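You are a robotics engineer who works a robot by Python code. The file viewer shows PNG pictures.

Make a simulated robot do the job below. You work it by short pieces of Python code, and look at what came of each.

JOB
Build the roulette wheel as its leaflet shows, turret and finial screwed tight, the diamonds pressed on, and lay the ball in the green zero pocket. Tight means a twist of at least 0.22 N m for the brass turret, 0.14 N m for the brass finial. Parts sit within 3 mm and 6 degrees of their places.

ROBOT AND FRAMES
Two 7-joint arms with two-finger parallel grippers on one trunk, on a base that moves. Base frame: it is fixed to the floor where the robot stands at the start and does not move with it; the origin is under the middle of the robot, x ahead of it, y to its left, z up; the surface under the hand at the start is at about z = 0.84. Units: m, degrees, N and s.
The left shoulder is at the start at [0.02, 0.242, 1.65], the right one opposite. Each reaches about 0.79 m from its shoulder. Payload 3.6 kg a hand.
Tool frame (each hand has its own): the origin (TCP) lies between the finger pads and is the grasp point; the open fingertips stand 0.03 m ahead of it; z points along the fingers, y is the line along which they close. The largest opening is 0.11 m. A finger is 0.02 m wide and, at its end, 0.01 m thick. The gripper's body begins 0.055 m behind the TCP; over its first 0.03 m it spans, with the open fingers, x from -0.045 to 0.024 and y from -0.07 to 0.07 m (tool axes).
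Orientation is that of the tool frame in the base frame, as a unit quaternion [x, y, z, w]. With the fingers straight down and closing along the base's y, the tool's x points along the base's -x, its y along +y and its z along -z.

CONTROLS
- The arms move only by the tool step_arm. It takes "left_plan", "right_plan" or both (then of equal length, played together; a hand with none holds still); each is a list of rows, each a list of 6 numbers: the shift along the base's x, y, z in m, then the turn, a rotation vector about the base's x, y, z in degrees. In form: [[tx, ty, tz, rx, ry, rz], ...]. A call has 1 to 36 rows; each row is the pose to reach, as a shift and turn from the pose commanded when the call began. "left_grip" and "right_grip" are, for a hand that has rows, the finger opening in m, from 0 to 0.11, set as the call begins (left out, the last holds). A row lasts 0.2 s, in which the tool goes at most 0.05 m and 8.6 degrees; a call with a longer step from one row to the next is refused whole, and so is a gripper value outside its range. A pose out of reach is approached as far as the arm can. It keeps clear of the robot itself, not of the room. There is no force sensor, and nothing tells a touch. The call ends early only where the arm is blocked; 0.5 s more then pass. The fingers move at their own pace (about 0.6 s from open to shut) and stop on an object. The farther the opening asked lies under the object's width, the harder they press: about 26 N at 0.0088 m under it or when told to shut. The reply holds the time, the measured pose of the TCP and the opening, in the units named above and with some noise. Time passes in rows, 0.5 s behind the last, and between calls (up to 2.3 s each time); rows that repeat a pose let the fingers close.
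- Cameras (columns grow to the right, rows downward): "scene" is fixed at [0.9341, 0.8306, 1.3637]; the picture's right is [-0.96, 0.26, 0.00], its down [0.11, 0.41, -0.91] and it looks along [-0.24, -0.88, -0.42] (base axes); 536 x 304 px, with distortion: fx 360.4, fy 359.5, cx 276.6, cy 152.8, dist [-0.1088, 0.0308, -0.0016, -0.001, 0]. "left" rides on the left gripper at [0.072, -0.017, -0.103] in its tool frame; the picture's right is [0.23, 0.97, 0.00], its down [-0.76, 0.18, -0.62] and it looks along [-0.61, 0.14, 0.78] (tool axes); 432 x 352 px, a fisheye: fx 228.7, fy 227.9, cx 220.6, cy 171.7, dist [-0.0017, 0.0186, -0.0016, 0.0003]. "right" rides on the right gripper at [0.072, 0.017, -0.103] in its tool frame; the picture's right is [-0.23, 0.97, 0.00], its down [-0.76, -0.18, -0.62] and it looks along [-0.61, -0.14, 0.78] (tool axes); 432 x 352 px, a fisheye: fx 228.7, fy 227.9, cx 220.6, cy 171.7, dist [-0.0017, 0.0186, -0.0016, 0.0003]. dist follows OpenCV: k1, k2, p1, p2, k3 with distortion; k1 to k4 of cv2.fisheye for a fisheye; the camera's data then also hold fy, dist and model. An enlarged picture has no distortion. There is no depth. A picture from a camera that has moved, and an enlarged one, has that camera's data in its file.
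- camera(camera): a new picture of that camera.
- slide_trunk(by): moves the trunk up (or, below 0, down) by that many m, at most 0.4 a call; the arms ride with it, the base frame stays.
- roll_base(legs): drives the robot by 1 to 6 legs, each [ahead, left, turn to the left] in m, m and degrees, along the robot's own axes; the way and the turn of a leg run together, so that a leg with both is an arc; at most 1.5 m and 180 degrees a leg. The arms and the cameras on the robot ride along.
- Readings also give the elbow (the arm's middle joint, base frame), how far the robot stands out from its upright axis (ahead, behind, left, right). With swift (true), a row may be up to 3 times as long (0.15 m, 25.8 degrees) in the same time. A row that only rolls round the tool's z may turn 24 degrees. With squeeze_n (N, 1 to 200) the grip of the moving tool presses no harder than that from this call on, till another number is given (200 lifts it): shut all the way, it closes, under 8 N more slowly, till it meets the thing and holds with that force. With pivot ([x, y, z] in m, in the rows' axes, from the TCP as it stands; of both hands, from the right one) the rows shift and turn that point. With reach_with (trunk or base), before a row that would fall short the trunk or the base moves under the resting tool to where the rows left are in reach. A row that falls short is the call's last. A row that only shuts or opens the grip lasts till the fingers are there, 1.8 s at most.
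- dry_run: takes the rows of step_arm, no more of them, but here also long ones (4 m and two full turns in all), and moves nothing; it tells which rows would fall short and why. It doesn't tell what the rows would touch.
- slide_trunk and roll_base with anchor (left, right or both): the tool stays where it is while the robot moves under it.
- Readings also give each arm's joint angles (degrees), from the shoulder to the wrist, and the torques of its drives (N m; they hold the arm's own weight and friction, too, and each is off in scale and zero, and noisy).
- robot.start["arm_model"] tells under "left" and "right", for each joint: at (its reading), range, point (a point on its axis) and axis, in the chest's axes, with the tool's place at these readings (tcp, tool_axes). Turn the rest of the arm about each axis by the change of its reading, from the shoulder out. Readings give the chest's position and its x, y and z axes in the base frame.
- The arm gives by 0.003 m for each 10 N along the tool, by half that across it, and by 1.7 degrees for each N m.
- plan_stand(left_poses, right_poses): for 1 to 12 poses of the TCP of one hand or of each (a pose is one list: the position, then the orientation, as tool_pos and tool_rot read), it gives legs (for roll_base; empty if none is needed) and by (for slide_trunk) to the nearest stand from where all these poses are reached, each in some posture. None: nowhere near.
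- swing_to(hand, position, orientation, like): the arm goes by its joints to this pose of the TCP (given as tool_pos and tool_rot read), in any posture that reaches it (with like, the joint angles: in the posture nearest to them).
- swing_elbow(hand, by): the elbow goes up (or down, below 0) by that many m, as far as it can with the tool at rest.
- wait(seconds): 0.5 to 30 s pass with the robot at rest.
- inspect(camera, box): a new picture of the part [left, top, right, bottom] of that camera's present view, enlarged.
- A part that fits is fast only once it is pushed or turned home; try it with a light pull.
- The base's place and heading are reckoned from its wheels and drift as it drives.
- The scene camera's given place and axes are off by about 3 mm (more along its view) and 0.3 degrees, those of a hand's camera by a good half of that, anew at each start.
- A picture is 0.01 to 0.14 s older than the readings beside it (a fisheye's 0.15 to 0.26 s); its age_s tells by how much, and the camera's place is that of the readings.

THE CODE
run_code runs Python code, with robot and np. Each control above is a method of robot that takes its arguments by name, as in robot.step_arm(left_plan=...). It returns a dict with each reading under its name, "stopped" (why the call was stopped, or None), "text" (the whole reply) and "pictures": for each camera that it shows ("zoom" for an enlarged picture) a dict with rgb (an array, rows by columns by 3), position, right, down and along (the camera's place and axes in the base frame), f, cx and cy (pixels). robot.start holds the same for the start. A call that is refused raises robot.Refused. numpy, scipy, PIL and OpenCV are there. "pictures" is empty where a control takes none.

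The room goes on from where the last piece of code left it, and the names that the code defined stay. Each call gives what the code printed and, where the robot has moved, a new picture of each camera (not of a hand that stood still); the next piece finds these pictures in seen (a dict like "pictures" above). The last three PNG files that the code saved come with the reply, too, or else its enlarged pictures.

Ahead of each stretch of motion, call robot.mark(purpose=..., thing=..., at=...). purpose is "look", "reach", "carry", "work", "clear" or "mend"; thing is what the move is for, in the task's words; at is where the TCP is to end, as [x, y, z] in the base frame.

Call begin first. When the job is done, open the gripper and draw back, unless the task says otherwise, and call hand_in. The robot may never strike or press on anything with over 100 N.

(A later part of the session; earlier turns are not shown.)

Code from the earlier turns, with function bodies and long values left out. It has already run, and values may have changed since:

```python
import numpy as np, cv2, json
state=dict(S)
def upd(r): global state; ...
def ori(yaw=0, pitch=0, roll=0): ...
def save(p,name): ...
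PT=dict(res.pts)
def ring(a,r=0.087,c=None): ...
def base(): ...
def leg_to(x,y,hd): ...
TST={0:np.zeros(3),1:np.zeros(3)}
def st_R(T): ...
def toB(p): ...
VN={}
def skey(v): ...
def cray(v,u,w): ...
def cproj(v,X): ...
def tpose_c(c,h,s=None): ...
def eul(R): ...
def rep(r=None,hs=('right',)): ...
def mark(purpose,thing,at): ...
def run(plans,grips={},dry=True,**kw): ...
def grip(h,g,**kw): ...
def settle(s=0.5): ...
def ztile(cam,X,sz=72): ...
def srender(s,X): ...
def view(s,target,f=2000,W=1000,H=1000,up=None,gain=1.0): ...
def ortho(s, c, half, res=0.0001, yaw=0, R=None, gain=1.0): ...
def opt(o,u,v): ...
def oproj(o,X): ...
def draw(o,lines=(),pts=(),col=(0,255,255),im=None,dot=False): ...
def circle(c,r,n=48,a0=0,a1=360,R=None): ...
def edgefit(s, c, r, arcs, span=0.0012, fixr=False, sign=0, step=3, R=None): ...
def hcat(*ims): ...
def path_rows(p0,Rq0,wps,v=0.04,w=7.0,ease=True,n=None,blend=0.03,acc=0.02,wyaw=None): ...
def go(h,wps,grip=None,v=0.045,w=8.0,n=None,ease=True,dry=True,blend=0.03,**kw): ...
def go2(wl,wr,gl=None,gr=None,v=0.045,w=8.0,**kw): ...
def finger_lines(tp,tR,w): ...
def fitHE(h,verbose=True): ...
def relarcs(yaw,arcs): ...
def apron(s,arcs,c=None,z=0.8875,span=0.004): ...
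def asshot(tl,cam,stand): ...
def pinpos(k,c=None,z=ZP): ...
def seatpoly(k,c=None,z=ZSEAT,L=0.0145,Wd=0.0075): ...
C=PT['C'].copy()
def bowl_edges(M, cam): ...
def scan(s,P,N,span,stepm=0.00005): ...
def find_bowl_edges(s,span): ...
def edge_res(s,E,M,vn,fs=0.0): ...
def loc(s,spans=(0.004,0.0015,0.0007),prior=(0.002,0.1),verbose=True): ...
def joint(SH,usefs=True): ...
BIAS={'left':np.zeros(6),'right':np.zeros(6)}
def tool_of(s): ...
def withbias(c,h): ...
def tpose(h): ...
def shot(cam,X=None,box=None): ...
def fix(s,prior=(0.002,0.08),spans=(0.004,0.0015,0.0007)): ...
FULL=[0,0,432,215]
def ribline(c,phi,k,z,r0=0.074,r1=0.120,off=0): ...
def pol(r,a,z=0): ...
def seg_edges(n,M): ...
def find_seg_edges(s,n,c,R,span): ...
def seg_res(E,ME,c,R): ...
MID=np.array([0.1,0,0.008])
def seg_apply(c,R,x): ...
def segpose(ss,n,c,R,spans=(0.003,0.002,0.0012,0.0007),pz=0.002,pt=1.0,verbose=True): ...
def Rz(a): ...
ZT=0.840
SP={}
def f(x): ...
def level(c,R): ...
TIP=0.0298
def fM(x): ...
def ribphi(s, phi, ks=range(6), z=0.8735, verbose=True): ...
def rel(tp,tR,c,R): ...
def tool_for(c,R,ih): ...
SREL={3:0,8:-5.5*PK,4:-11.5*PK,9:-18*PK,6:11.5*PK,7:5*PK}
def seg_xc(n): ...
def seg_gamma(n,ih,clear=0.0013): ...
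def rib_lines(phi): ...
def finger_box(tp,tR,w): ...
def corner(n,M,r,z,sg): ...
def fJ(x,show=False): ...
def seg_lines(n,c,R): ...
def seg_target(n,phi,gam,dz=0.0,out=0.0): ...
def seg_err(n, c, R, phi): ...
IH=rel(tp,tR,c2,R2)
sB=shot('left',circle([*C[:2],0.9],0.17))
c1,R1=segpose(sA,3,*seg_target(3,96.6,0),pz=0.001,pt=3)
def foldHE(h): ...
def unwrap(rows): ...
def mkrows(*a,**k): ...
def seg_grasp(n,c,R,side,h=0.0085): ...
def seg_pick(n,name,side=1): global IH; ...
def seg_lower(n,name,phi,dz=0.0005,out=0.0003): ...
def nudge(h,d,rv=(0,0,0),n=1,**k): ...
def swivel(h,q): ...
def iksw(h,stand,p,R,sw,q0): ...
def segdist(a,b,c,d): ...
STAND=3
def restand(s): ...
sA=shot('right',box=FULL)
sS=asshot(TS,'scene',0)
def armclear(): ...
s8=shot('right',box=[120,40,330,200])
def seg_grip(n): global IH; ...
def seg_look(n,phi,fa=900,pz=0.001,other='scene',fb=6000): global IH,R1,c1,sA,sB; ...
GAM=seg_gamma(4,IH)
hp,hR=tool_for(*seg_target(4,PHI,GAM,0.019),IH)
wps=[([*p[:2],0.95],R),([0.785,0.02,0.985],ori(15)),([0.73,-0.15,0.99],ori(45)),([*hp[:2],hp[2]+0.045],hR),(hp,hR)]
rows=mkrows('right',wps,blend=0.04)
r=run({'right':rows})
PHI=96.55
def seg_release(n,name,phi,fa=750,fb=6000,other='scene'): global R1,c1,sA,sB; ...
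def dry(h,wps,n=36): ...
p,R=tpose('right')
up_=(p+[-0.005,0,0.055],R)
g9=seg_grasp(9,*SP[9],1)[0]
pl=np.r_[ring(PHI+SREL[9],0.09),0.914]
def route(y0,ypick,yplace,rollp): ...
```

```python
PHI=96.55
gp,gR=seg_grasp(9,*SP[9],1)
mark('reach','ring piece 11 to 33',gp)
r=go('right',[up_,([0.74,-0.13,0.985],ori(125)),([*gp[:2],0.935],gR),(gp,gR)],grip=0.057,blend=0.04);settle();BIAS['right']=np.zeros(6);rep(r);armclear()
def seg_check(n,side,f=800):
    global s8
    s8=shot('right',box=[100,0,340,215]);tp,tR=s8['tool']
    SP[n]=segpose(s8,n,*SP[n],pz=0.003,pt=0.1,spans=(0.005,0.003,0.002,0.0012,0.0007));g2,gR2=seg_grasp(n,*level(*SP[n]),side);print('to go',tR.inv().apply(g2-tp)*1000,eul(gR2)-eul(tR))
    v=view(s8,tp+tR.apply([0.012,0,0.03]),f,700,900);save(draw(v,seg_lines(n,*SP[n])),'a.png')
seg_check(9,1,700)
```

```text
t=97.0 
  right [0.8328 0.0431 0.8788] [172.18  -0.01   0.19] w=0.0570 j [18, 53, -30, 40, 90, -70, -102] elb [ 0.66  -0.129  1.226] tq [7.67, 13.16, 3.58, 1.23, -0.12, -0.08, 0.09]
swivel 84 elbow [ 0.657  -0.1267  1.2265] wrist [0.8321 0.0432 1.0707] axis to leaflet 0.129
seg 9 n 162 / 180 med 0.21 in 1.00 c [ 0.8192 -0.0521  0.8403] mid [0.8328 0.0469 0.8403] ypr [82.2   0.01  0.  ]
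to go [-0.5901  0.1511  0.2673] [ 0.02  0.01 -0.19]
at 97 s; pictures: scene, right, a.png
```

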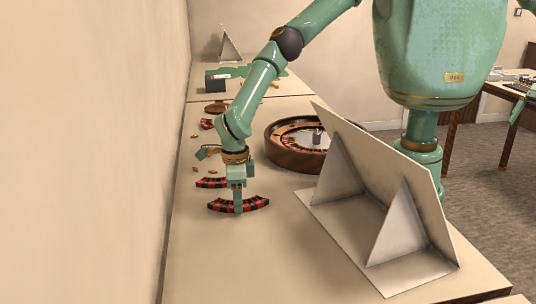

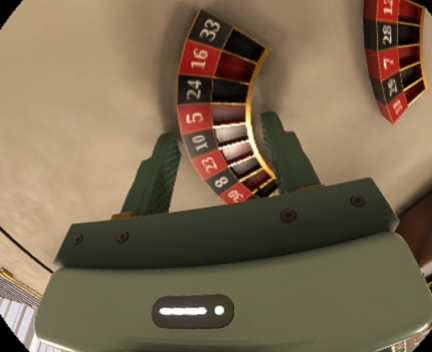

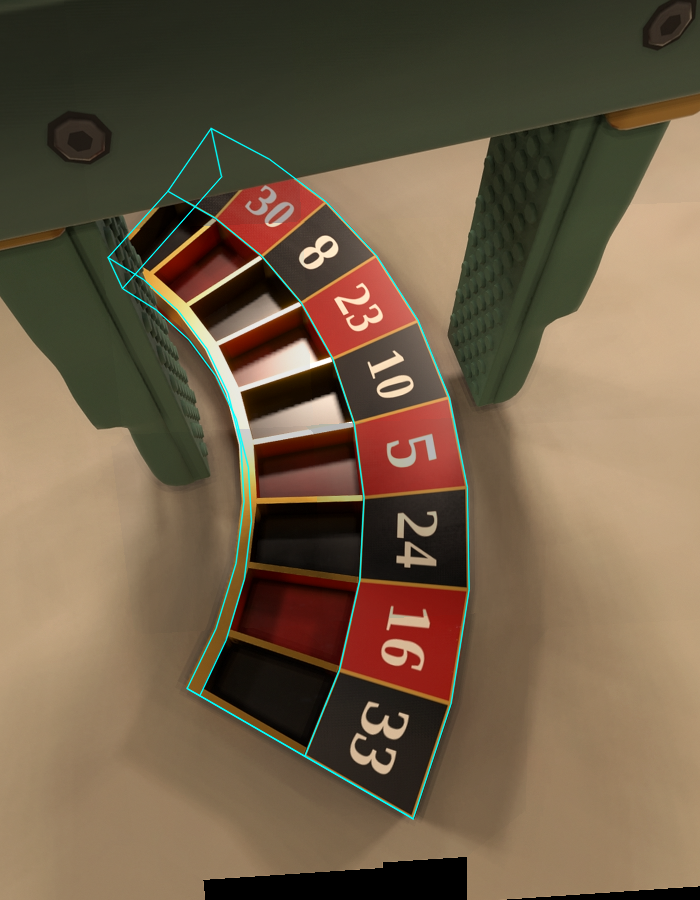

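```python
seg_grip(9)
GAM=seg_gamma(9,IH);hp,hR=tool_for(*seg_target(9,PHI,GAM,0.019),IH);print(hp,eul(hR))
p,R=tpose('right')
mark('carry','ring piece 11 to 33',hp)
wps=[([*p[:2],0.95],R),([0.76,-0.12,0.985],ori(119)),([0.64,-0.28,0.99],ori(65)),([*hp[:2],hp[2]+0.045],hR),(hp,hR)]
rows=mkrows('right',wps,blend=0.04);print(len(rows))
r=run({'right':rows});settle();rep(r);seg_look(9,PHI,fa=650,fb=5000)
```

```text
t=98.4 
  right [0.8328 0.0435 0.8784] [172.17   0.01   0.24] w=0.0450 j [19, 53, -30, 40, 90, -70, -102] elb [ 0.655 -0.123  1.224] tq [7.8, 12.05, 3.28, 1.04, -0.23, -0.04, 0.15]
seg 9 n 160 / 180 med 0.24 in 1.00 c [ 0.819  -0.0512  0.8407] mid [0.8324 0.0479 0.8402] ypr [82.28  0.29  0.05]
fingertips in piece frame [95.5039 -0.948   8.415 ] gamma 7.0
[ 0.5307 -0.3233  0.9339] [11.3  -0.03 -7.05]
26
t=104.5 
  right [ 0.5308 -0.3241  0.9347] [11.13 -0.01 -7.01] w=0.0447 j [-46, 82, -62, 122, 147, 50, -23] elb [ 0.697 -0.263  1.348] tq [-4.45, 7.27, -1.98, 2.96, -0.04, 0.0, 0.07]
loc right n [46, 34, 26] med 0.36 in 1.00 dW [-0.6032  1.7575 -0.4598] rot [ 0.03  0.05 -0.01]
  tool [ 0.5301 -0.3223  0.9342] [11.11 -0.06 -6.98]
seg 9 n 160 / 180 med 0.20 in 1.00 c [ 0.513  -0.2338  0.8843] mid [ 0.5328 -0.331   0.8968] ypr [-78.54  -7.16  -0.09]
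ribs [(1, np.float64(97.15), np.float64(0.23)), (2, np.float64(96.47), np.float64(1.13))]
  corners off (in-,in+,out-,out+): [[-1.1, -0.5, 19.2], [-1.1, -0.5, 19.1], [-1.3, -0.5, 23.2], [-1.4, -0.5, 23.0]]
at 104 s; pictures: scene, right, a.png
```

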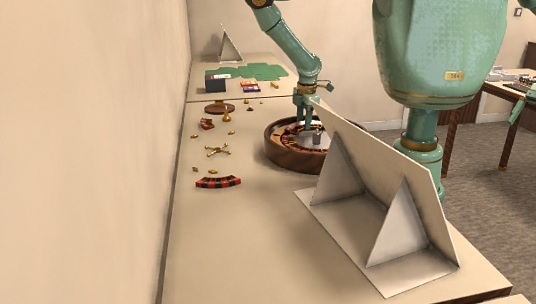

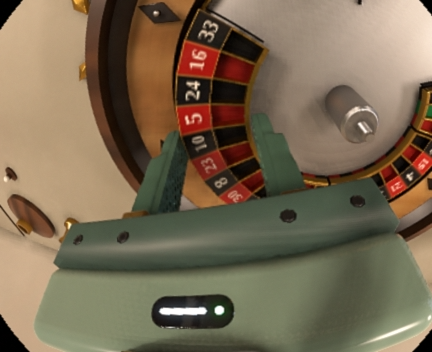

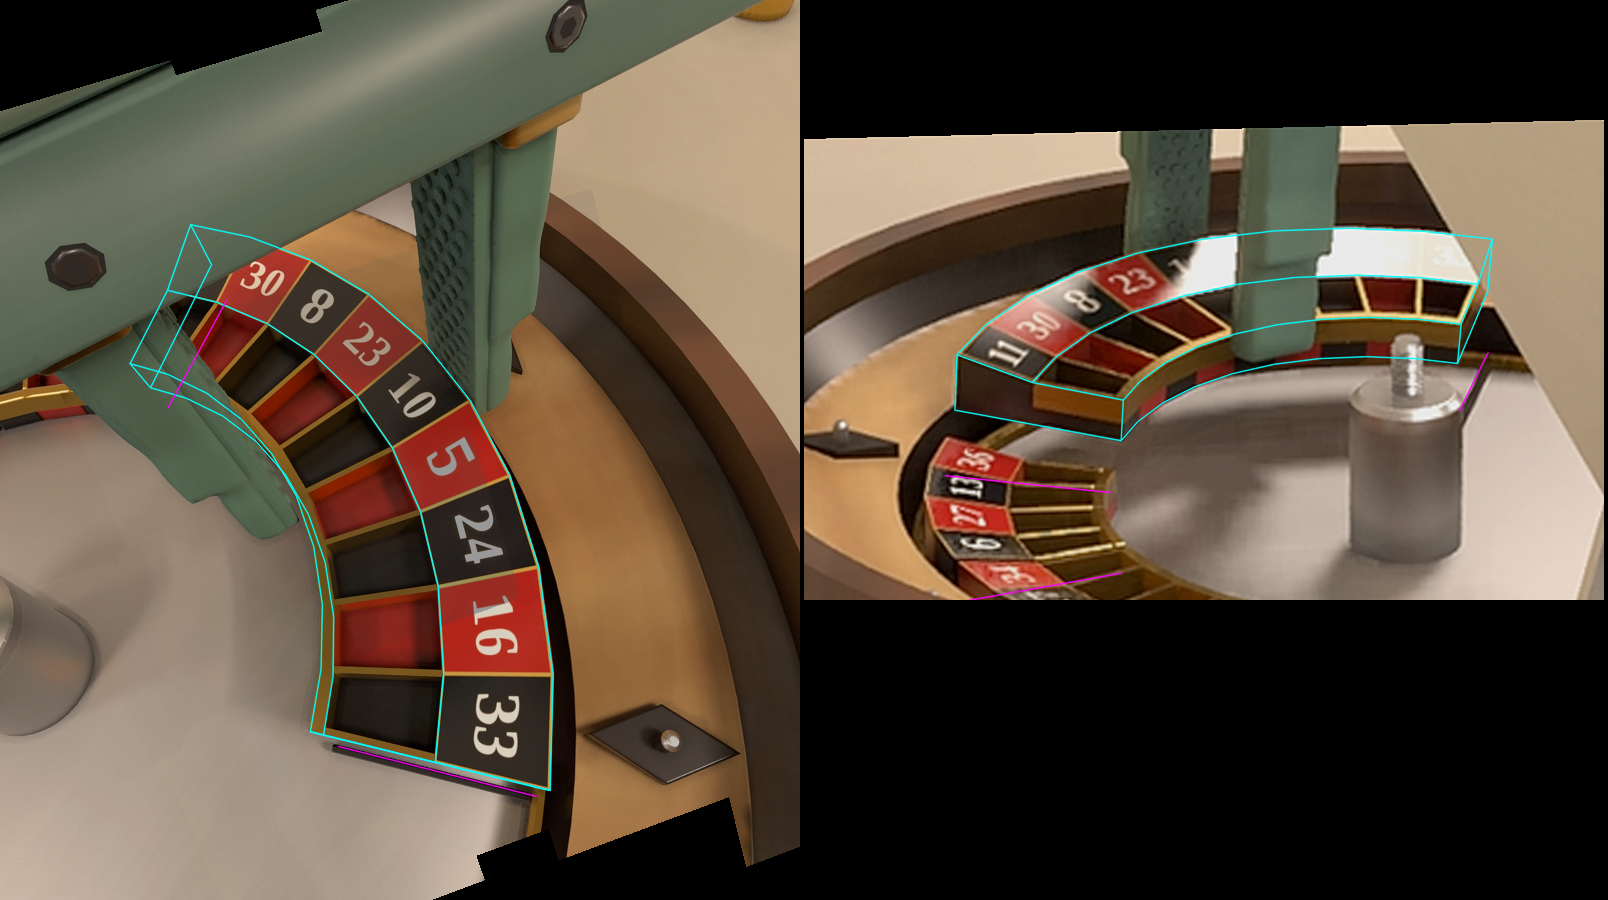

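```python
seg_lower(9,'ring piece 11 to 33',PHI,out=0.0001);seg_look(9,PHI,fa=650,fb=5000)
```

```text
t=105.9 
  right [ 0.5311 -0.3236  0.9153] [11.08 -0.15 -6.9 ] w=0.0447 j [-45, 79, -62, 119, 150, 48, -25] elb [ 0.694 -0.27   1.341] tq [-4.25, 7.41, -1.99, 2.85, -0.05, -0.04, 0.1]
aim [ 0.5308 -0.3235  0.9155] [11.08  0.03 -6.82] 7.0
loc right n [45, 33, 13] med 0.25 in 0.98 dW [-0.4595  1.9956 -0.1168] rot [-0.03  0.02  0.08]
  tool [ 0.5313 -0.3233  0.9157] [11.17 -0.13 -6.96]
seg 9 n 157 / 180 med 0.20 in 1.00 c [ 0.5141 -0.2349  0.8658] mid [ 0.534  -0.3321  0.8783] ypr [-78.47  -7.15  -0.16]
ribs [(1, np.float64(97.07), np.float64(0.08))]
  corners off (in-,in+,out-,out+): [[0.3, 0.4, 0.8], [0.1, 0.4, 0.5], [0.1, 0.5, 4.8], [-0.2, 0.5, 4.4]]
at 106 s; pictures: scene, right, a.png
```

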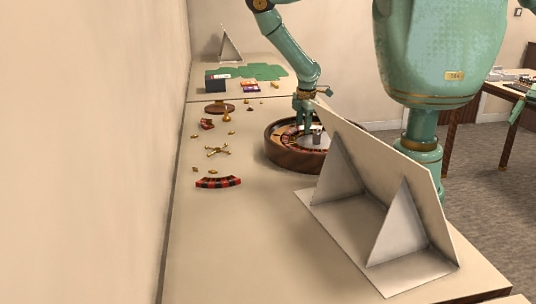

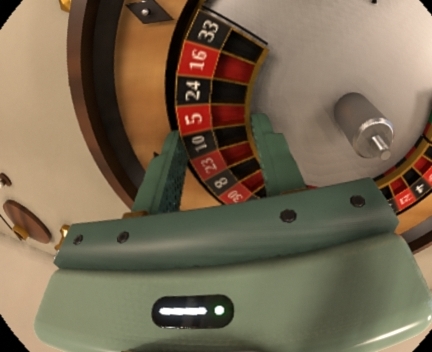

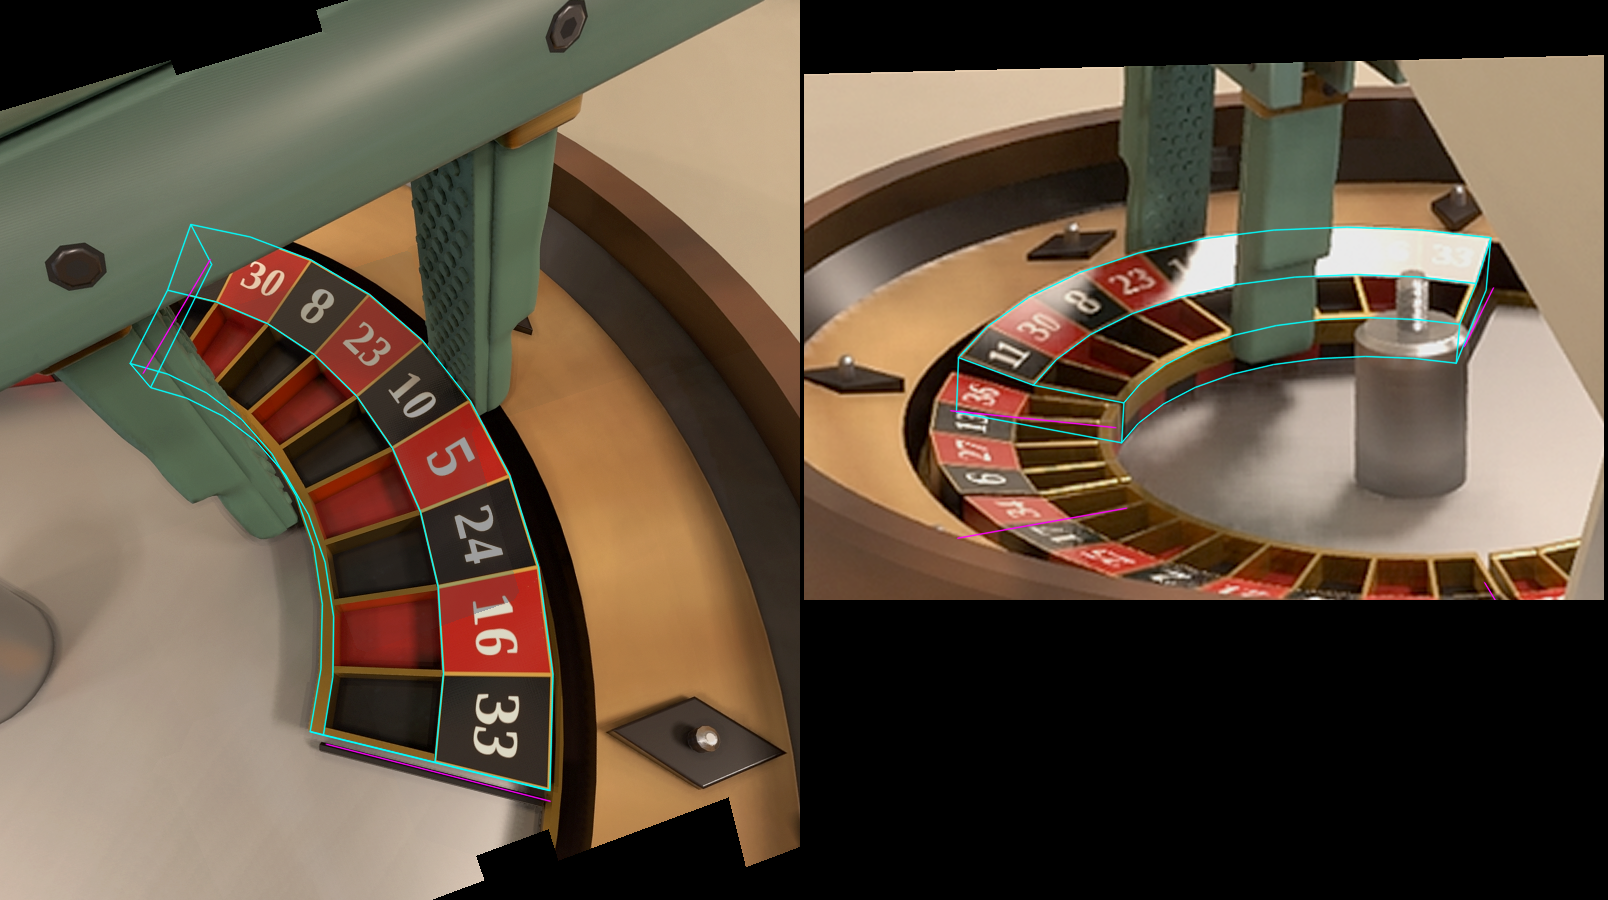

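```python
seg_release(9,'ring piece 11 to 33',PHI,fa=650,fb=5000)
p,R=tpose('right');up_=(p+[0,0.004,0.055],R)
g7=seg_grasp(7,*SP[7],1)[0];pl=np.r_[ring(PHI+SREL[7],0.09),0.914]
def route(y0,ypick,yplace,rollp):
    return [up_,([0.70,-0.2,0.985],ori((y0+ypick)/2)),([*g7[:2],0.94],ori(ypick)),(g7,ori(ypick)),([*g7[:2],0.96],ori(ypick)),([0.65,-0.17,0.99],ori((ypick+yplace)/2)),([*pl[:2],0.985],ori(yplace,0,rollp)),(pl,ori(yplace,0,rollp))]
for a in [(11,-6.7,55,8),(11,173,235,-8)]: print(a,dry('right',route(*a)))
```

```text
loc right n [46, 31, 12] med 0.25 in 0.99 dW [-0.4281  1.8676 -0.0525] rot [-0.04  0.02  0.09]
  tool [ 0.5314 -0.3234  0.9155] [11.18 -0.13 -6.96]
ribs [(1, np.float64(97.09), np.float64(0.1))]
seg 9 n 165 / 180 med 0.21 in 1.00 c [ 0.514  -0.2339  0.8727] mid [ 0.534  -0.3319  0.8725] ypr [-78.49   0.13  -0.08]
  corners off (in-,in+,out-,out+): [[-0.3, 0.5, 0.6], [-0.5, 0.5, 0.5], [-0.3, 0.5, 0.6], [-0.5, 0.5, 0.4]]
phi by piece 96.64532086087821
(11, -6.7, 55, 8) every row is in reach
(11, 173, 235, -8) every row is in reach
at 107 s; pictures: scene, right, b.png
```

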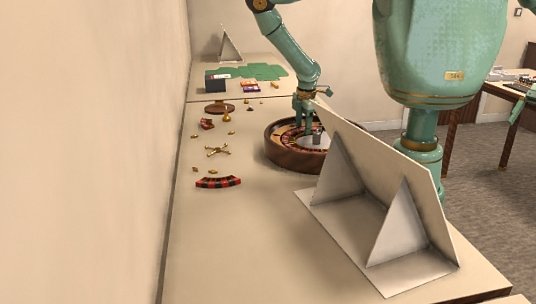

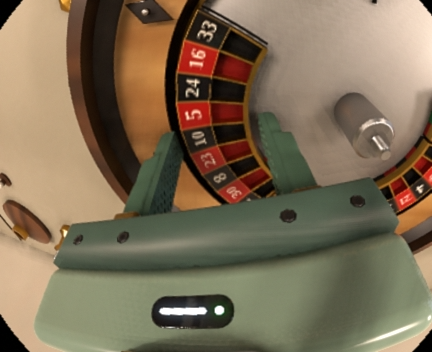

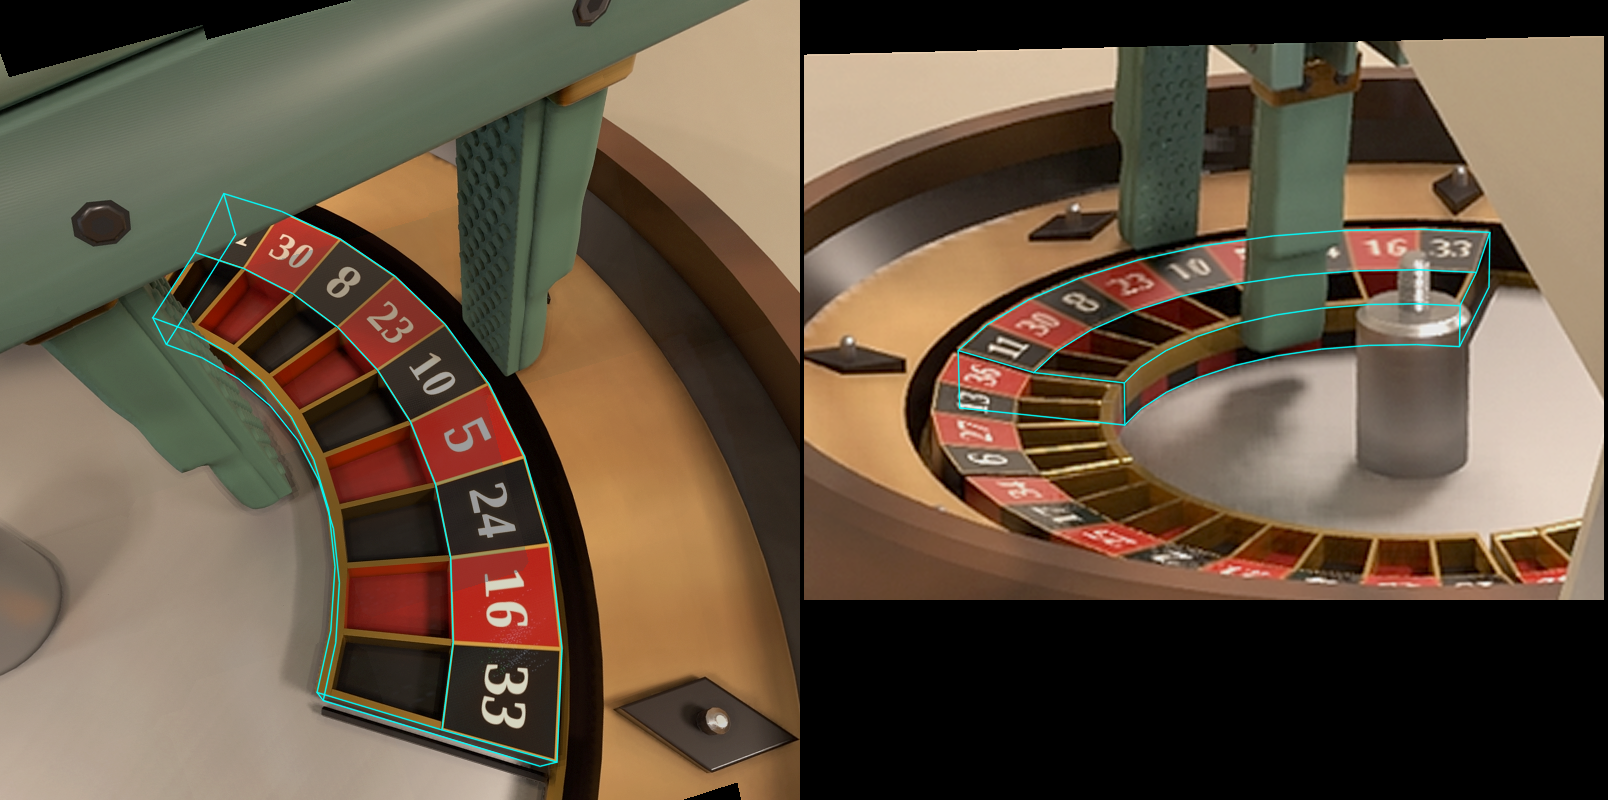

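```python
PHI=96.6
gp,gR=seg_grasp(7,*SP[7],-1)
mark('reach','ring piece 18 to 3',gp)
r=go('right',[up_,([0.72,-0.21,0.98],ori(2)),([*gp[:2],0.935],gR),(gp,gR)],grip=0.057,blend=0.04);settle();BIAS['right']=np.zeros(6);rep(r);armclear()
seg_check(7,-1,800)
```

```text
t=110.7 
  right [ 0.8689 -0.0945  0.8772] [-6.7   0.43  0.08] w=0.0568 j [-1, 65, -37, 43, 115, -53, 57] elb [ 0.676 -0.198  1.26 ] tq [3.09, 15.56, 3.25, -1.04, -0.1, -0.06, 0.08]
swivel 118 elbow [ 0.6792 -0.1959  1.263 ] wrist [ 0.8665 -0.0953  1.0667] axis to leaflet 0.214
seg 7 n 136 / 140 med 0.30 in 0.96 c [ 0.8581 -0.1877  0.8399] mid [ 0.8691 -0.0883  0.8399] ypr [83.68  0.01 -0.01]
to go [ 0.4716  2.2163 -0.9529] [ 0.38 -0.43 -0.08]
at 111 s; pictures: scene, right, a.png
```

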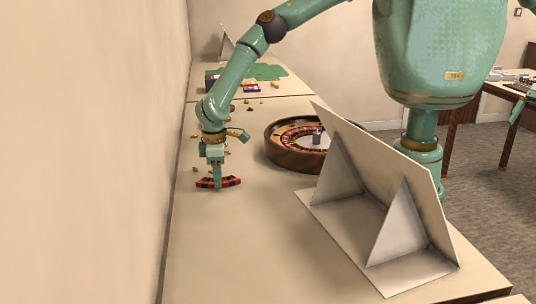

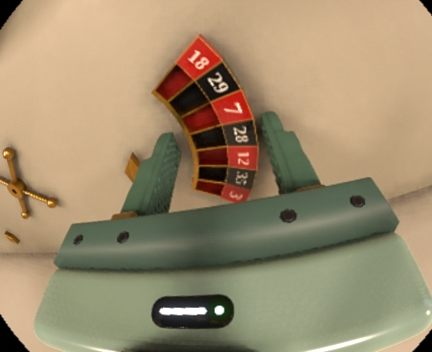

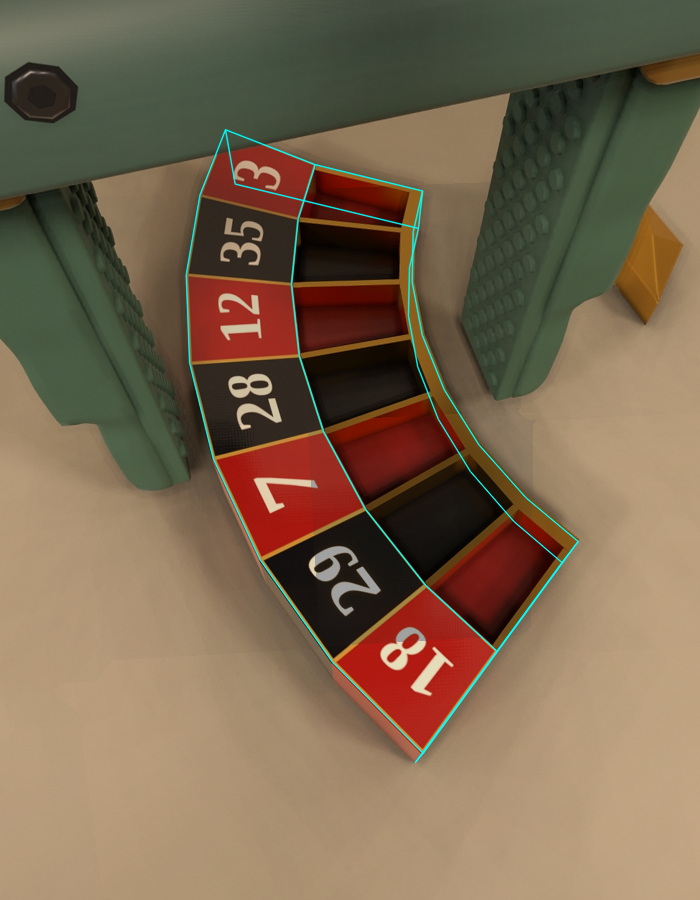

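```python
seg_grip(7)
GAM=seg_gamma(7,IH);hp,hR=tool_for(*seg_target(7,PHI,GAM,0.019),IH);print(hp,eul(hR))
p,R=tpose('right')
mark('carry','ring piece 18 to 3',hp)
wps=[([*p[:2],0.955],R),([0.65,-0.17,0.99],ori(24)),([0.49,-0.185,0.99],ori(50,0,5)),([*hp[:2],hp[2]+0.035],hR),(hp,hR)]
rows=mkrows('right',wps,blend=0.04);print(len(rows))
r=run({'right':rows});settle();rep(r);armclear();seg_look(7,PHI,fa=750,fb=5000)
```

```text
t=112.2 
  right [ 0.8689 -0.0941  0.8775] [-6.73  0.48  0.09] w=0.0451 j [-1, 65, -37, 43, 115, -53, 57] elb [ 0.676 -0.198  1.26 ] tq [3.6, 14.33, 3.17, -1.44, -0.15, -0.06, 0.07]
seg 7 n 136 / 140 med 0.34 in 0.96 c [ 0.8571 -0.1889  0.8403] mid [ 0.8688 -0.0896  0.84  ] ypr [83.28  0.15 -0.12]
fingertips in piece frame [95.4827 -0.8884  7.676 ] gamma 8.4
[ 0.4406 -0.1828  0.9329] [55.19  0.36  8.63]
16
t=116.3 
  right [ 0.4385 -0.1839  0.9346] [55.17  0.28  8.58] w=0.0448 j [-44, 69, -44, 133, 160, 57, -93] elb [ 0.674 -0.293  1.301] tq [-3.1, 5.92, 0.21, 4.76, -0.12, -0.2, 0.07]
swivel -178 elbow [ 0.6703 -0.2927  1.3006] wrist [ 0.4619 -0.2021  1.1213] axis to leaflet 0.259
loc right n [91, 39, 38] med 0.25 in 1.00 dW [ 0.6465  0.8851 -0.7865] rot [ 0.12  0.11 -0.06]
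  tool [ 0.439  -0.1829  0.9338] [55.1   0.31  8.74]
seg 7 n 135 / 140 med 0.21 in 0.99 c [ 0.5114 -0.2341  0.8823] mid [ 0.4303 -0.1775  0.8973] ypr [145.1   -8.64   0.01]
ribs []
  corners off (in-,in+,out-,out+): [[1.3, 0.9, 19.7], [1.5, 0.9, 19.7], [0.8, 0.8, 25.2], [1.1, 0.8, 25.2]]
at 116 s; pictures: scene, right, a.png
```

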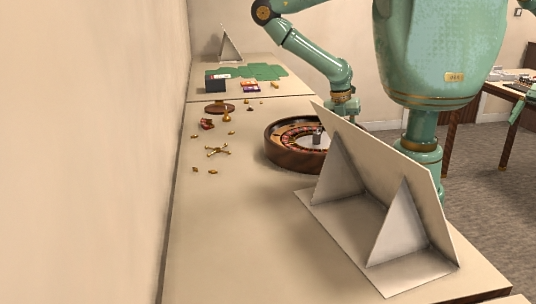

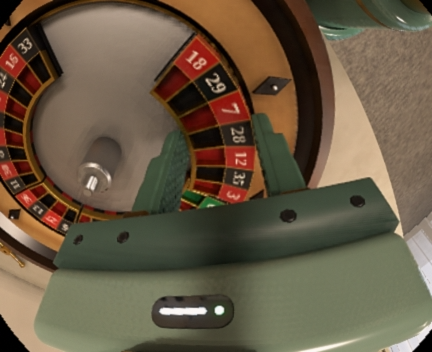

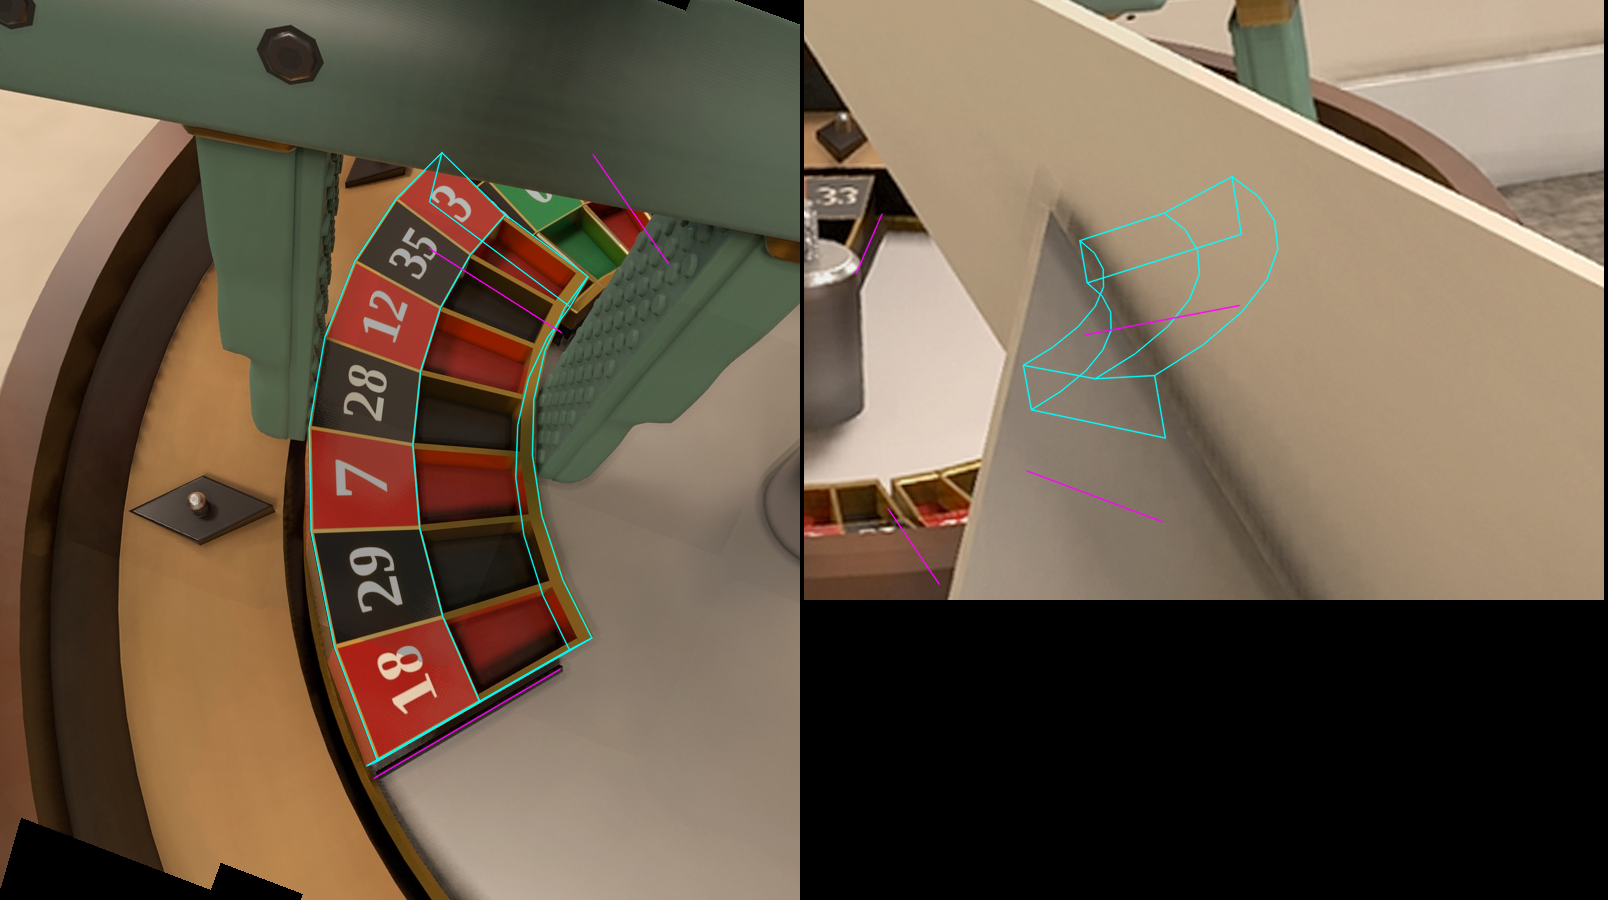

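```python
def seg_look(n,phi,fa=900,pz=0.001):
    global sA,c1,R1,IH
    sA=fix(shot('right',box=FULL))
    tp,tR=sA['tool'];c1,R1=segpose(sA,n,tp+tR.apply(IH[0]),tR*IH[1],pz=pz,pt=1.5);IH=rel(tp,tR,c1,R1);ribphi(sA,phi);seg_err(n,c1,R1,phi)
    va=view(sA,c1+R1.apply(MID)+tR.apply([0.008,0,0]),fa,700,800,gain=1.2)
    save(draw(va,rib_lines(phi)[2::3],col=(255,0,255),im=draw(va,seg_lines(n,c1,R1))),'a.png')
seg_lower(7,'ring piece 18 to 3',PHI,out=0.0001);seg_look(7,PHI,fa=750)
```

```text
t=118.1 
  right [ 0.4414 -0.1824  0.9144] [55.24  0.21  8.79] w=0.0448 j [-42, 67, -45, 129, 162, 55, -94] elb [ 0.663 -0.295  1.288] tq [-2.91, 5.41, 0.35, 4.71, -0.12, -0.19, 0.1]
aim [ 0.4403 -0.1828  0.9145] [55.26  0.32  8.4 ] 8.3
loc right n [87, 32, 30] med 0.28 in 0.96 dW [-0.9591  0.2239 -0.5215] rot [ 0.18 -0.01 -0.2 ]
  tool [ 0.4402 -0.1831  0.9148] [55.1   0.34  8.73]
seg 7 n 133 / 140 med 0.20 in 0.98 c [ 0.5126 -0.2343  0.8633] mid [ 0.4315 -0.1777  0.8784] ypr [145.09  -8.67   0.01]
ribs []
  corners off (in-,in+,out-,out+): [[0.1, 0.4, 0.7], [0.4, 0.4, 0.8], [-0.3, 0.3, 6.2], [0.0, 0.3, 6.3]]
at 118 s; pictures: scene, right, a.png
```

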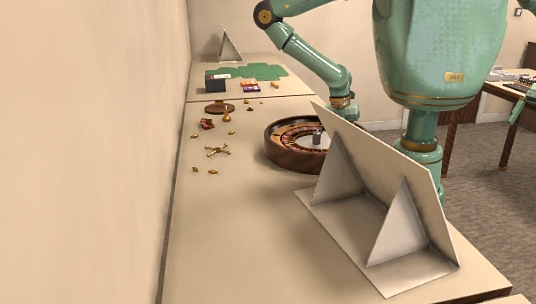

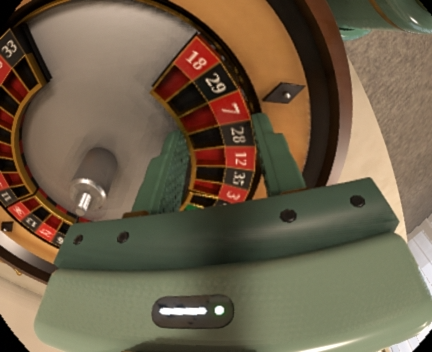

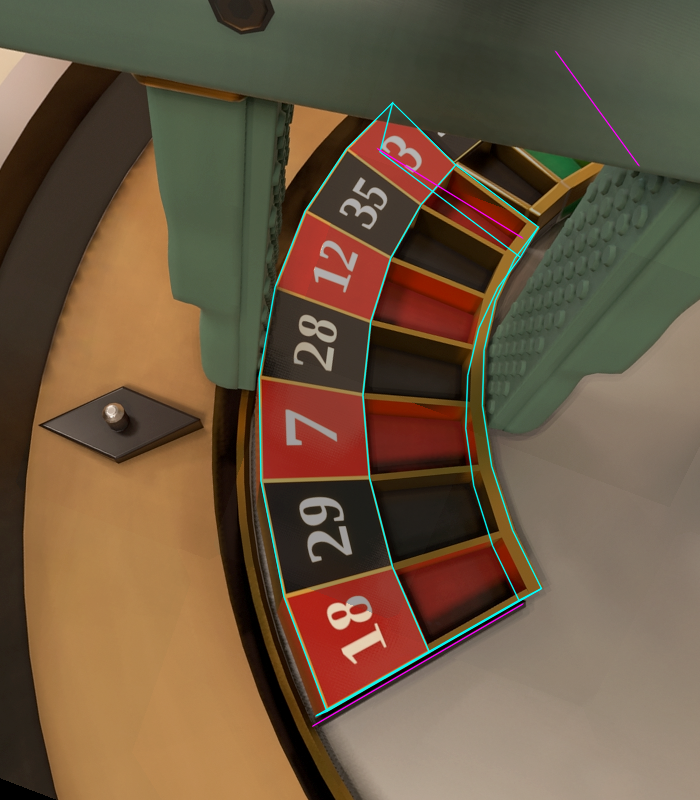

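```python
def seg_release(n,name,phi,fa=750):
    global sA,c1,R1
    mark('clear',name,tpose('right')[0]);r=grip('right',0.053);settle()
    sA=fix(shot('right',box=FULL));rb=ribphi(sA,phi)
    c1,R1=segpose(sA,n,*seg_target(n,phi,0),pz=0.001,pt=3);seg_err(n,c1,R1,phi);print('phi by piece',R1.as_euler('ZYX',degrees=True)[0]-SREL[n])
    va=view(sA,c1+R1.apply(MID),fa,700,700,gain=1.2);save(draw(va,seg_lines(n,c1,R1)),'b.png')
seg_release(7,'ring piece 18 to 3',PHI)
for A2 in[(0.135,-0.46,80,-0.33),(0.135,-0.43,68,-0.33)]:
  print(A2)
  for nm,p,R in [('s6',[0.861,-0.6,0.878],ori(92)),('pl6+',[0.435,-0.277,0.92],ori(-61.5,0,-8)),('cone',[0.781,-0.792,0.90],ori(0)),('tur',[0.77,-0.635,0.873],ori(0)),('cross',[0.844,-0.327,0.872],ori(45)),('fin',[0.642,-0.858,0.873],ori(0)),('ctr',[*C[:2],0.94],ori(90)),('ctrhi',[*C[:2],1.04],ori(90)),('d1',[0.915,-0.481,0.872],ori(0))]:
    q,e,P=iksw('right',A2,p,R,70,[0,40,0,60,70,-90,0]);print('  ',nm,'err %.1f'%e,q.round(),'sw %.0f'%swivel('right',q),P[3].round(2),'SW %.3f'%np.linalg.norm(P[5]-P[1]))
  for a,pt in[(180,40),(165,40),(135,40)]:
    R=ori(a-180,pt);p=np.r_[ring(a,0.105),0.886]-R.apply([0,0,0.03])
    q,e,P=iksw('left',A2,p,R,60,[30,10,-40,80,60,-70,0]);print('   L',a,'err %.1f'%e,q.round(),'sw %.0f'%swivel('left',q),P[3].round(2),P[5].round(2),'SW %.3f'%np.linalg.norm(P[5]-P[1]))
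```

```text
loc right n [91, 30, 29] med 0.28 in 0.99 dW [-0.2596  0.8239  0.8017] rot [ 0.05  0.07 -0.05]
  tool [ 0.44   -0.1828  0.9145] [55.58  0.48  8.23]
ribs []
seg 7 n 140 / 140 med 0.18 in 0.96 c [ 0.5138 -0.2348  0.8724] mid [ 0.432  -0.1774  0.8721] ypr [144.95   0.19  -0.16]
  corners off (in-,in+,out-,out+): [[-0.6, -0.0, 0.4], [-0.1, -0.0, 0.1], [-0.7, -0.2, 0.3], [-0.0, -0.2, -0.1]]
phi by piece 96.30323038393615
(0.135, -0.46, 80, -0.33)
   s6 err 0.0 [-41.  45.  56.  56.  87. -90. -51.] sw 70 [ 0.59 -0.64  1.15] SW 0.558
   pl6+ err 22.3 [  -8.  -22.   24.  127.   49. -152.  171.] sw -23 [ 0.27 -0.48  1.02] SW 0.319
   cone err 0.0 [-55.  28.  78.  55.  89. -93.  18.] sw 70 [ 0.51 -0.72  1.16] SW 0.558
   tur err 0.0 [-49.  26.  63.  81.  83. -95.  48.] sw 70 [ 0.5  -0.7   1.13] SW 0.494
   cross err 0.0 [ -4.  57.   9.  57.  86. -90.  29.] sw 70 [ 0.64 -0.51  1.15] SW 0.556
   fin err 0.0 [-55.   5.  85.  70.  85. -93.   8.] sw 70 [ 0.39 -0.74  1.14] SW 0.526
   ctr err 0.0 [   1.   58.  -23.  122.   88. -111.   65.] sw 70 [ 0.63 -0.5   1.14] SW 0.341
   ctrhi err 0.0 [   9.   64.  -17.  132.  112. -128.   81.] sw 70 [ 0.66 -0.48  1.18] SW 0.297
   d1 err 0.0 [ -7.  60.  22.  27.  88. -83.  38.] sw 70 [ 0.65 -0.52  1.17] SW 0.597
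   L 180 err 0.0 [ 46.  -3. -97.  85.  49. -53.  33.] sw 60 [-0.01 -0.19  1.1 ] [ 0.27 -0.23  1.05] SW 0.481
   L 165 err 0.0 [ 48.  -4. -90.  75.  74. -51.  -5.] sw 60 [-0.01 -0.18  1.11] [ 0.28 -0.17  1.05] SW 0.512
   L 135 err 18.0 [ 57. -22. -90.  32. 124. -69. -66.] sw 68 [ 0.08 -0.19  1.17] [ 0.32 -0.07  1.06] SW 0.593
(0.135, -0.43, 68, -0.33)
   s6 err 0.0 [-26.  54.  37.  53.  87. -90. -50.] sw 70 [ 0.59 -0.65  1.15] SW 0.563
   pl6+ err 16.8 [  -8.  -22.   14.  124.   48. -155.  171.] sw -26 [ 0.26 -0.47  1.03] SW 0.333
   cone err 0.0 [-49.  39.  67.  57.  89. -94.  21.] sw 70 [ 0.51 -0.73  1.16] SW 0.555
   tur err 0.0 [-43.  37.  51.  80.  84. -95.  50.] sw 70 [ 0.5  -0.72  1.13] SW 0.496
   cross err 0.0 [ 23.  54. -21.  49.  87. -88.  26.] sw 70 [ 0.63 -0.5   1.15] SW 0.570
   fin err 0.0 [-53.  15.  76.  73.  85. -93.  12.] sw 70 [ 0.38 -0.76  1.14] SW 0.518
   ctr err 0.0 [  24.   54.  -47.  118.   89. -111.   63.] sw 70 [ 0.63 -0.5   1.14] SW 0.359
   ctrhi err 0.0 [  35.   59.  -44.  127.  112. -127.   78.] sw 70 [ 0.65 -0.49  1.18] SW 0.318
   d1 err 2.9 [ 48.  52. 137.  11. -76. -75.  17.] sw 70 [ 0.65 -0.49  1.19] SW 0.603
   L 180 err 0.0 [ 45.   4. -97.  96.  38. -60.  53.] sw 60 [ 0.   -0.12  1.1 ] [ 0.27 -0.23  1.05] SW 0.446
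   L 165 err 0.0 [ 46.   7. -90.  89.  59. -52.  16.] sw 60 [-0.   -0.11  1.1 ] [ 0.28 -0.17  1.05] SW 0.469
   L 135 err 0.0 [ 52.  -6. -81.  54. 107. -67. -49.] sw 60 [ 0.07 -0.12  1.13] [ 0.34 -0.06  1.05] SW 0.561
at 119 s; pictures: scene, right, b.png
```

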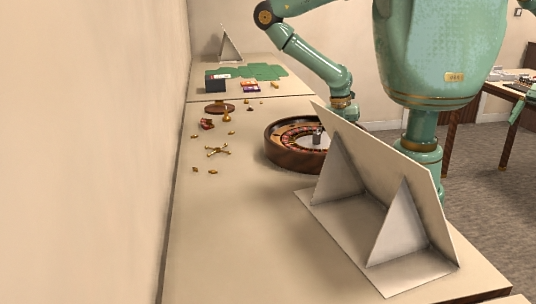

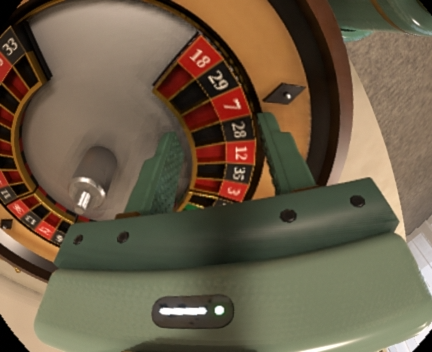

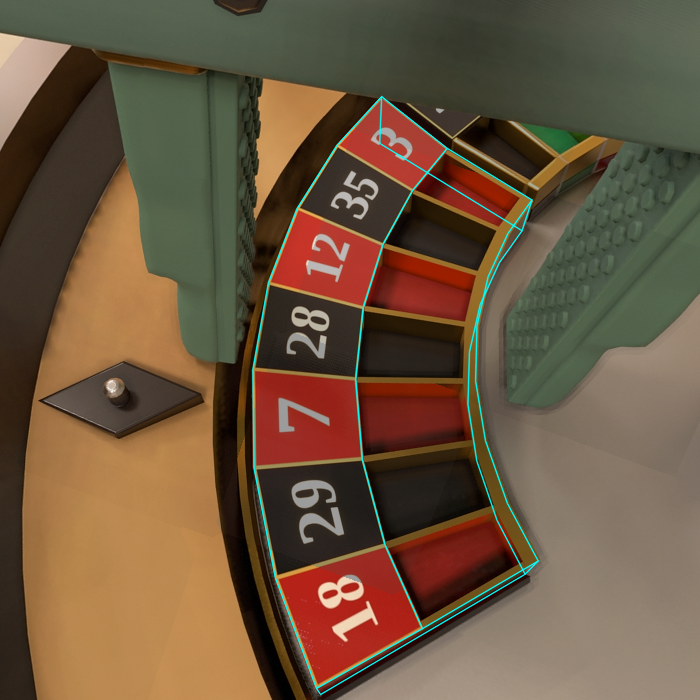

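```python
PHI=96.5
p,R=tpose('right')
mark('reach','ring piece 1 to 22',[0.84,-0.585,0.96])
r=go('right',[(p+[0.006,-0.004,0.055],R),([0.56,-0.22,1.02],ori(65)),([0.85,-0.27,1.06],ori(92))],grip=0.057,blend=0.05);rep(r)
b=toB([0.138,-0.455,0]);lg=leg_to(b[0],b[1],78-np.degrees(TST[STAND][2]));print(lg)
r=upd(robot.roll_base(legs=[lg]));print(r['stopped'],base())
TST[4]=TST[3].copy();STAND=4;BIAS['right']=np.zeros(6);BIAS['left']=np.zeros(6)
r=upd(robot.slide_trunk(by=-0.10));settle();rep(r,('left','right'));print(base(),state['chest position'],state['chest axes'])
```

```text
t=122.3 
  right [ 0.8495 -0.2699  1.0603] [91.43 -0.5   0.18] w=0.0569 j [-42, 113, -73, 84, 40, 42, 30] elb [ 0.711 -0.147  1.47 ] tq [1.55, 11.56, -3.16, -2.49, -0.08, -0.14, 0.03]
[-0.30459143135832484, -0.03855867044876219, -1.858032599847732]
None [ 0.1308 -0.4494 77.4   ]
t=126.9 
  left [-0.0079 -0.1556  0.9409] [13.59 39.91 -0.44] w=0.1101 j [-4, 71, -40, 134, 61, -40, -3] elb [-0.37  -0.298  1.189] tq [3.28, 7.07, 4.2, 4.48, 0.06, 0.46, 0.0]
  right [ 0.824  -0.5977  0.9609] [89.66 -0.49 -0.  ] w=0.0569 j [-26, 111, -82, 84, 32, 38, 35] elb [ 0.689 -0.483  1.378] tq [0.15, 13.78, -2.32, -3.0, -0.09, -0.09, 0.06]
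[ 0.1309 -0.4491 77.4   ] [0.1394, -0.4297, 1.308] [[0.2235, 0.9729, -0.0602], [-0.9746, 0.2239, 0.0001], [0.0136, 0.0586, 0.9982]]
at 127 s; pictures: scene, right, left
```

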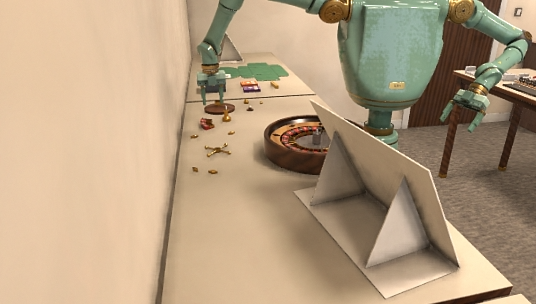

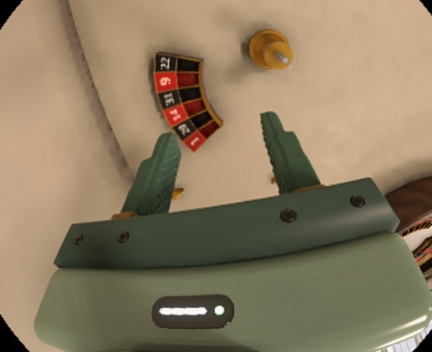

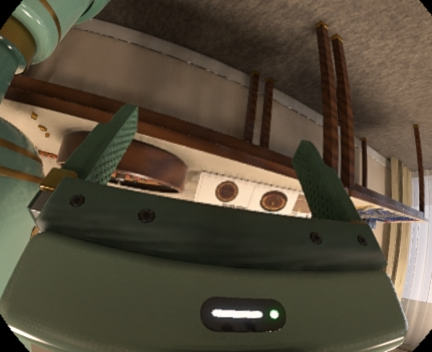

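```python
s10=shot('right',box=FULL)
c6,R6=np.array([0.7653,-0.6035,ZT]),Rz(2.19)
c_,R_=segpose(s10,6,c6,R6,pz=0.001,pt=0.05,spans=(0.009,0.006,0.004,0.002,0.0012,0.0007))
v=view(s10,[0.82,-0.61,0.86],1300,1100,900,up=[0,1,0]);save(draw(v,seg_lines(6,c_,R_),[PT['tur']]),'a.png')
SP[6]=level(c_,R_);gp,gR=seg_grasp(6,*SP[6],1);pl=np.r_[ring(PHI+SREL[6],0.09),0.914]
def route(ypick,yplace,rollp):
    return [([*gp[:2],0.93],ori(ypick)),(gp,ori(ypick)),([*gp[:2],0.96],ori(ypick)),([0.72,-0.45,0.99],ori(ypick+(yplace-ypick)*0.33)),([0.56,-0.30,0.99],ori(ypick+(yplace-ypick)*0.67)),([*pl[:2],0.975],ori(yplace,0,rollp)),(pl,ori(yplace,0,rollp))]
for a in [(92,-61.5,-8),(92,298.5,-8)]: print(a,dry('right',route(*a)))
```

```text
seg 6 n 120 / 120 med 0.37 in 1.00 c [ 0.7635 -0.6028  0.8408] mid [ 0.8634 -0.5993  0.8407] ypr [1.99 0.   0.01]
(92, -61.5, -8) right hand would fall short: row 27, 28, 29, 30, 31, 32, 33, 34, 35, 36 (row 27: joint 7 at its end (1 is at the shoulder); short by 0.016 m and 5.0 degrees; another posture of the arm reaches the last pose; with reach_with the robot looks for a place from which the rows are in reach)
(92, 298.5, -8) every row is in reach
at 127 s; pictures: scene, a.png
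```

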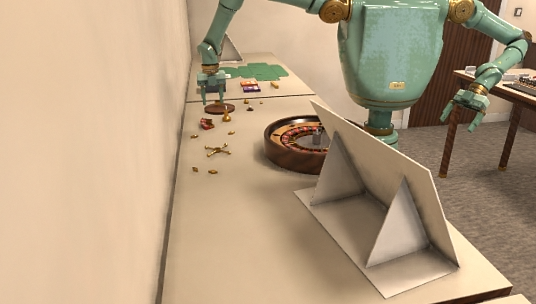

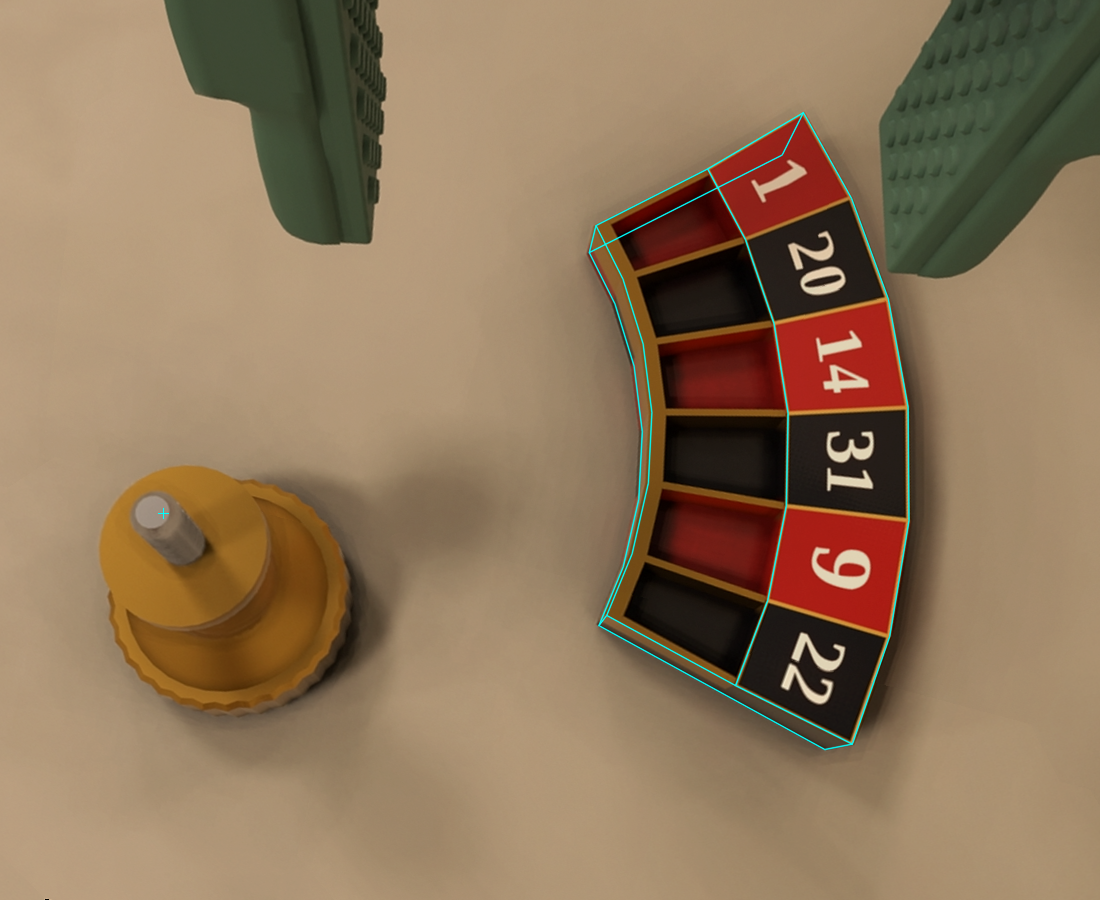

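```python
mark('reach','ring piece 1 to 22',gp)
r=go('right',[([*gp[:2],0.92],gR),(gp,gR)]);settle();rep(r);seg_check(6,1,850)
```

```text
t=128.7 
  right [ 0.8585 -0.601   0.8785] [91.98 -0.12 -0.14] w=0.0569 j [-33, 93, -64, 60, 9, 39, 51] elb [ 0.693 -0.524  1.291] tq [-0.99, 14.14, -0.62, -3.46, -0.09, -0.06, 0.06]
seg 6 n 120 / 120 med 0.25 in 0.99 c [ 0.7625 -0.6038  0.8408] mid [ 0.8624 -0.6005  0.8408] ypr [1.92 0.01 0.03]
to go [-0.3366  0.0136 -0.602 ] [-0.06  0.12  0.14]
at 129 s; pictures: scene, right, a.png
```

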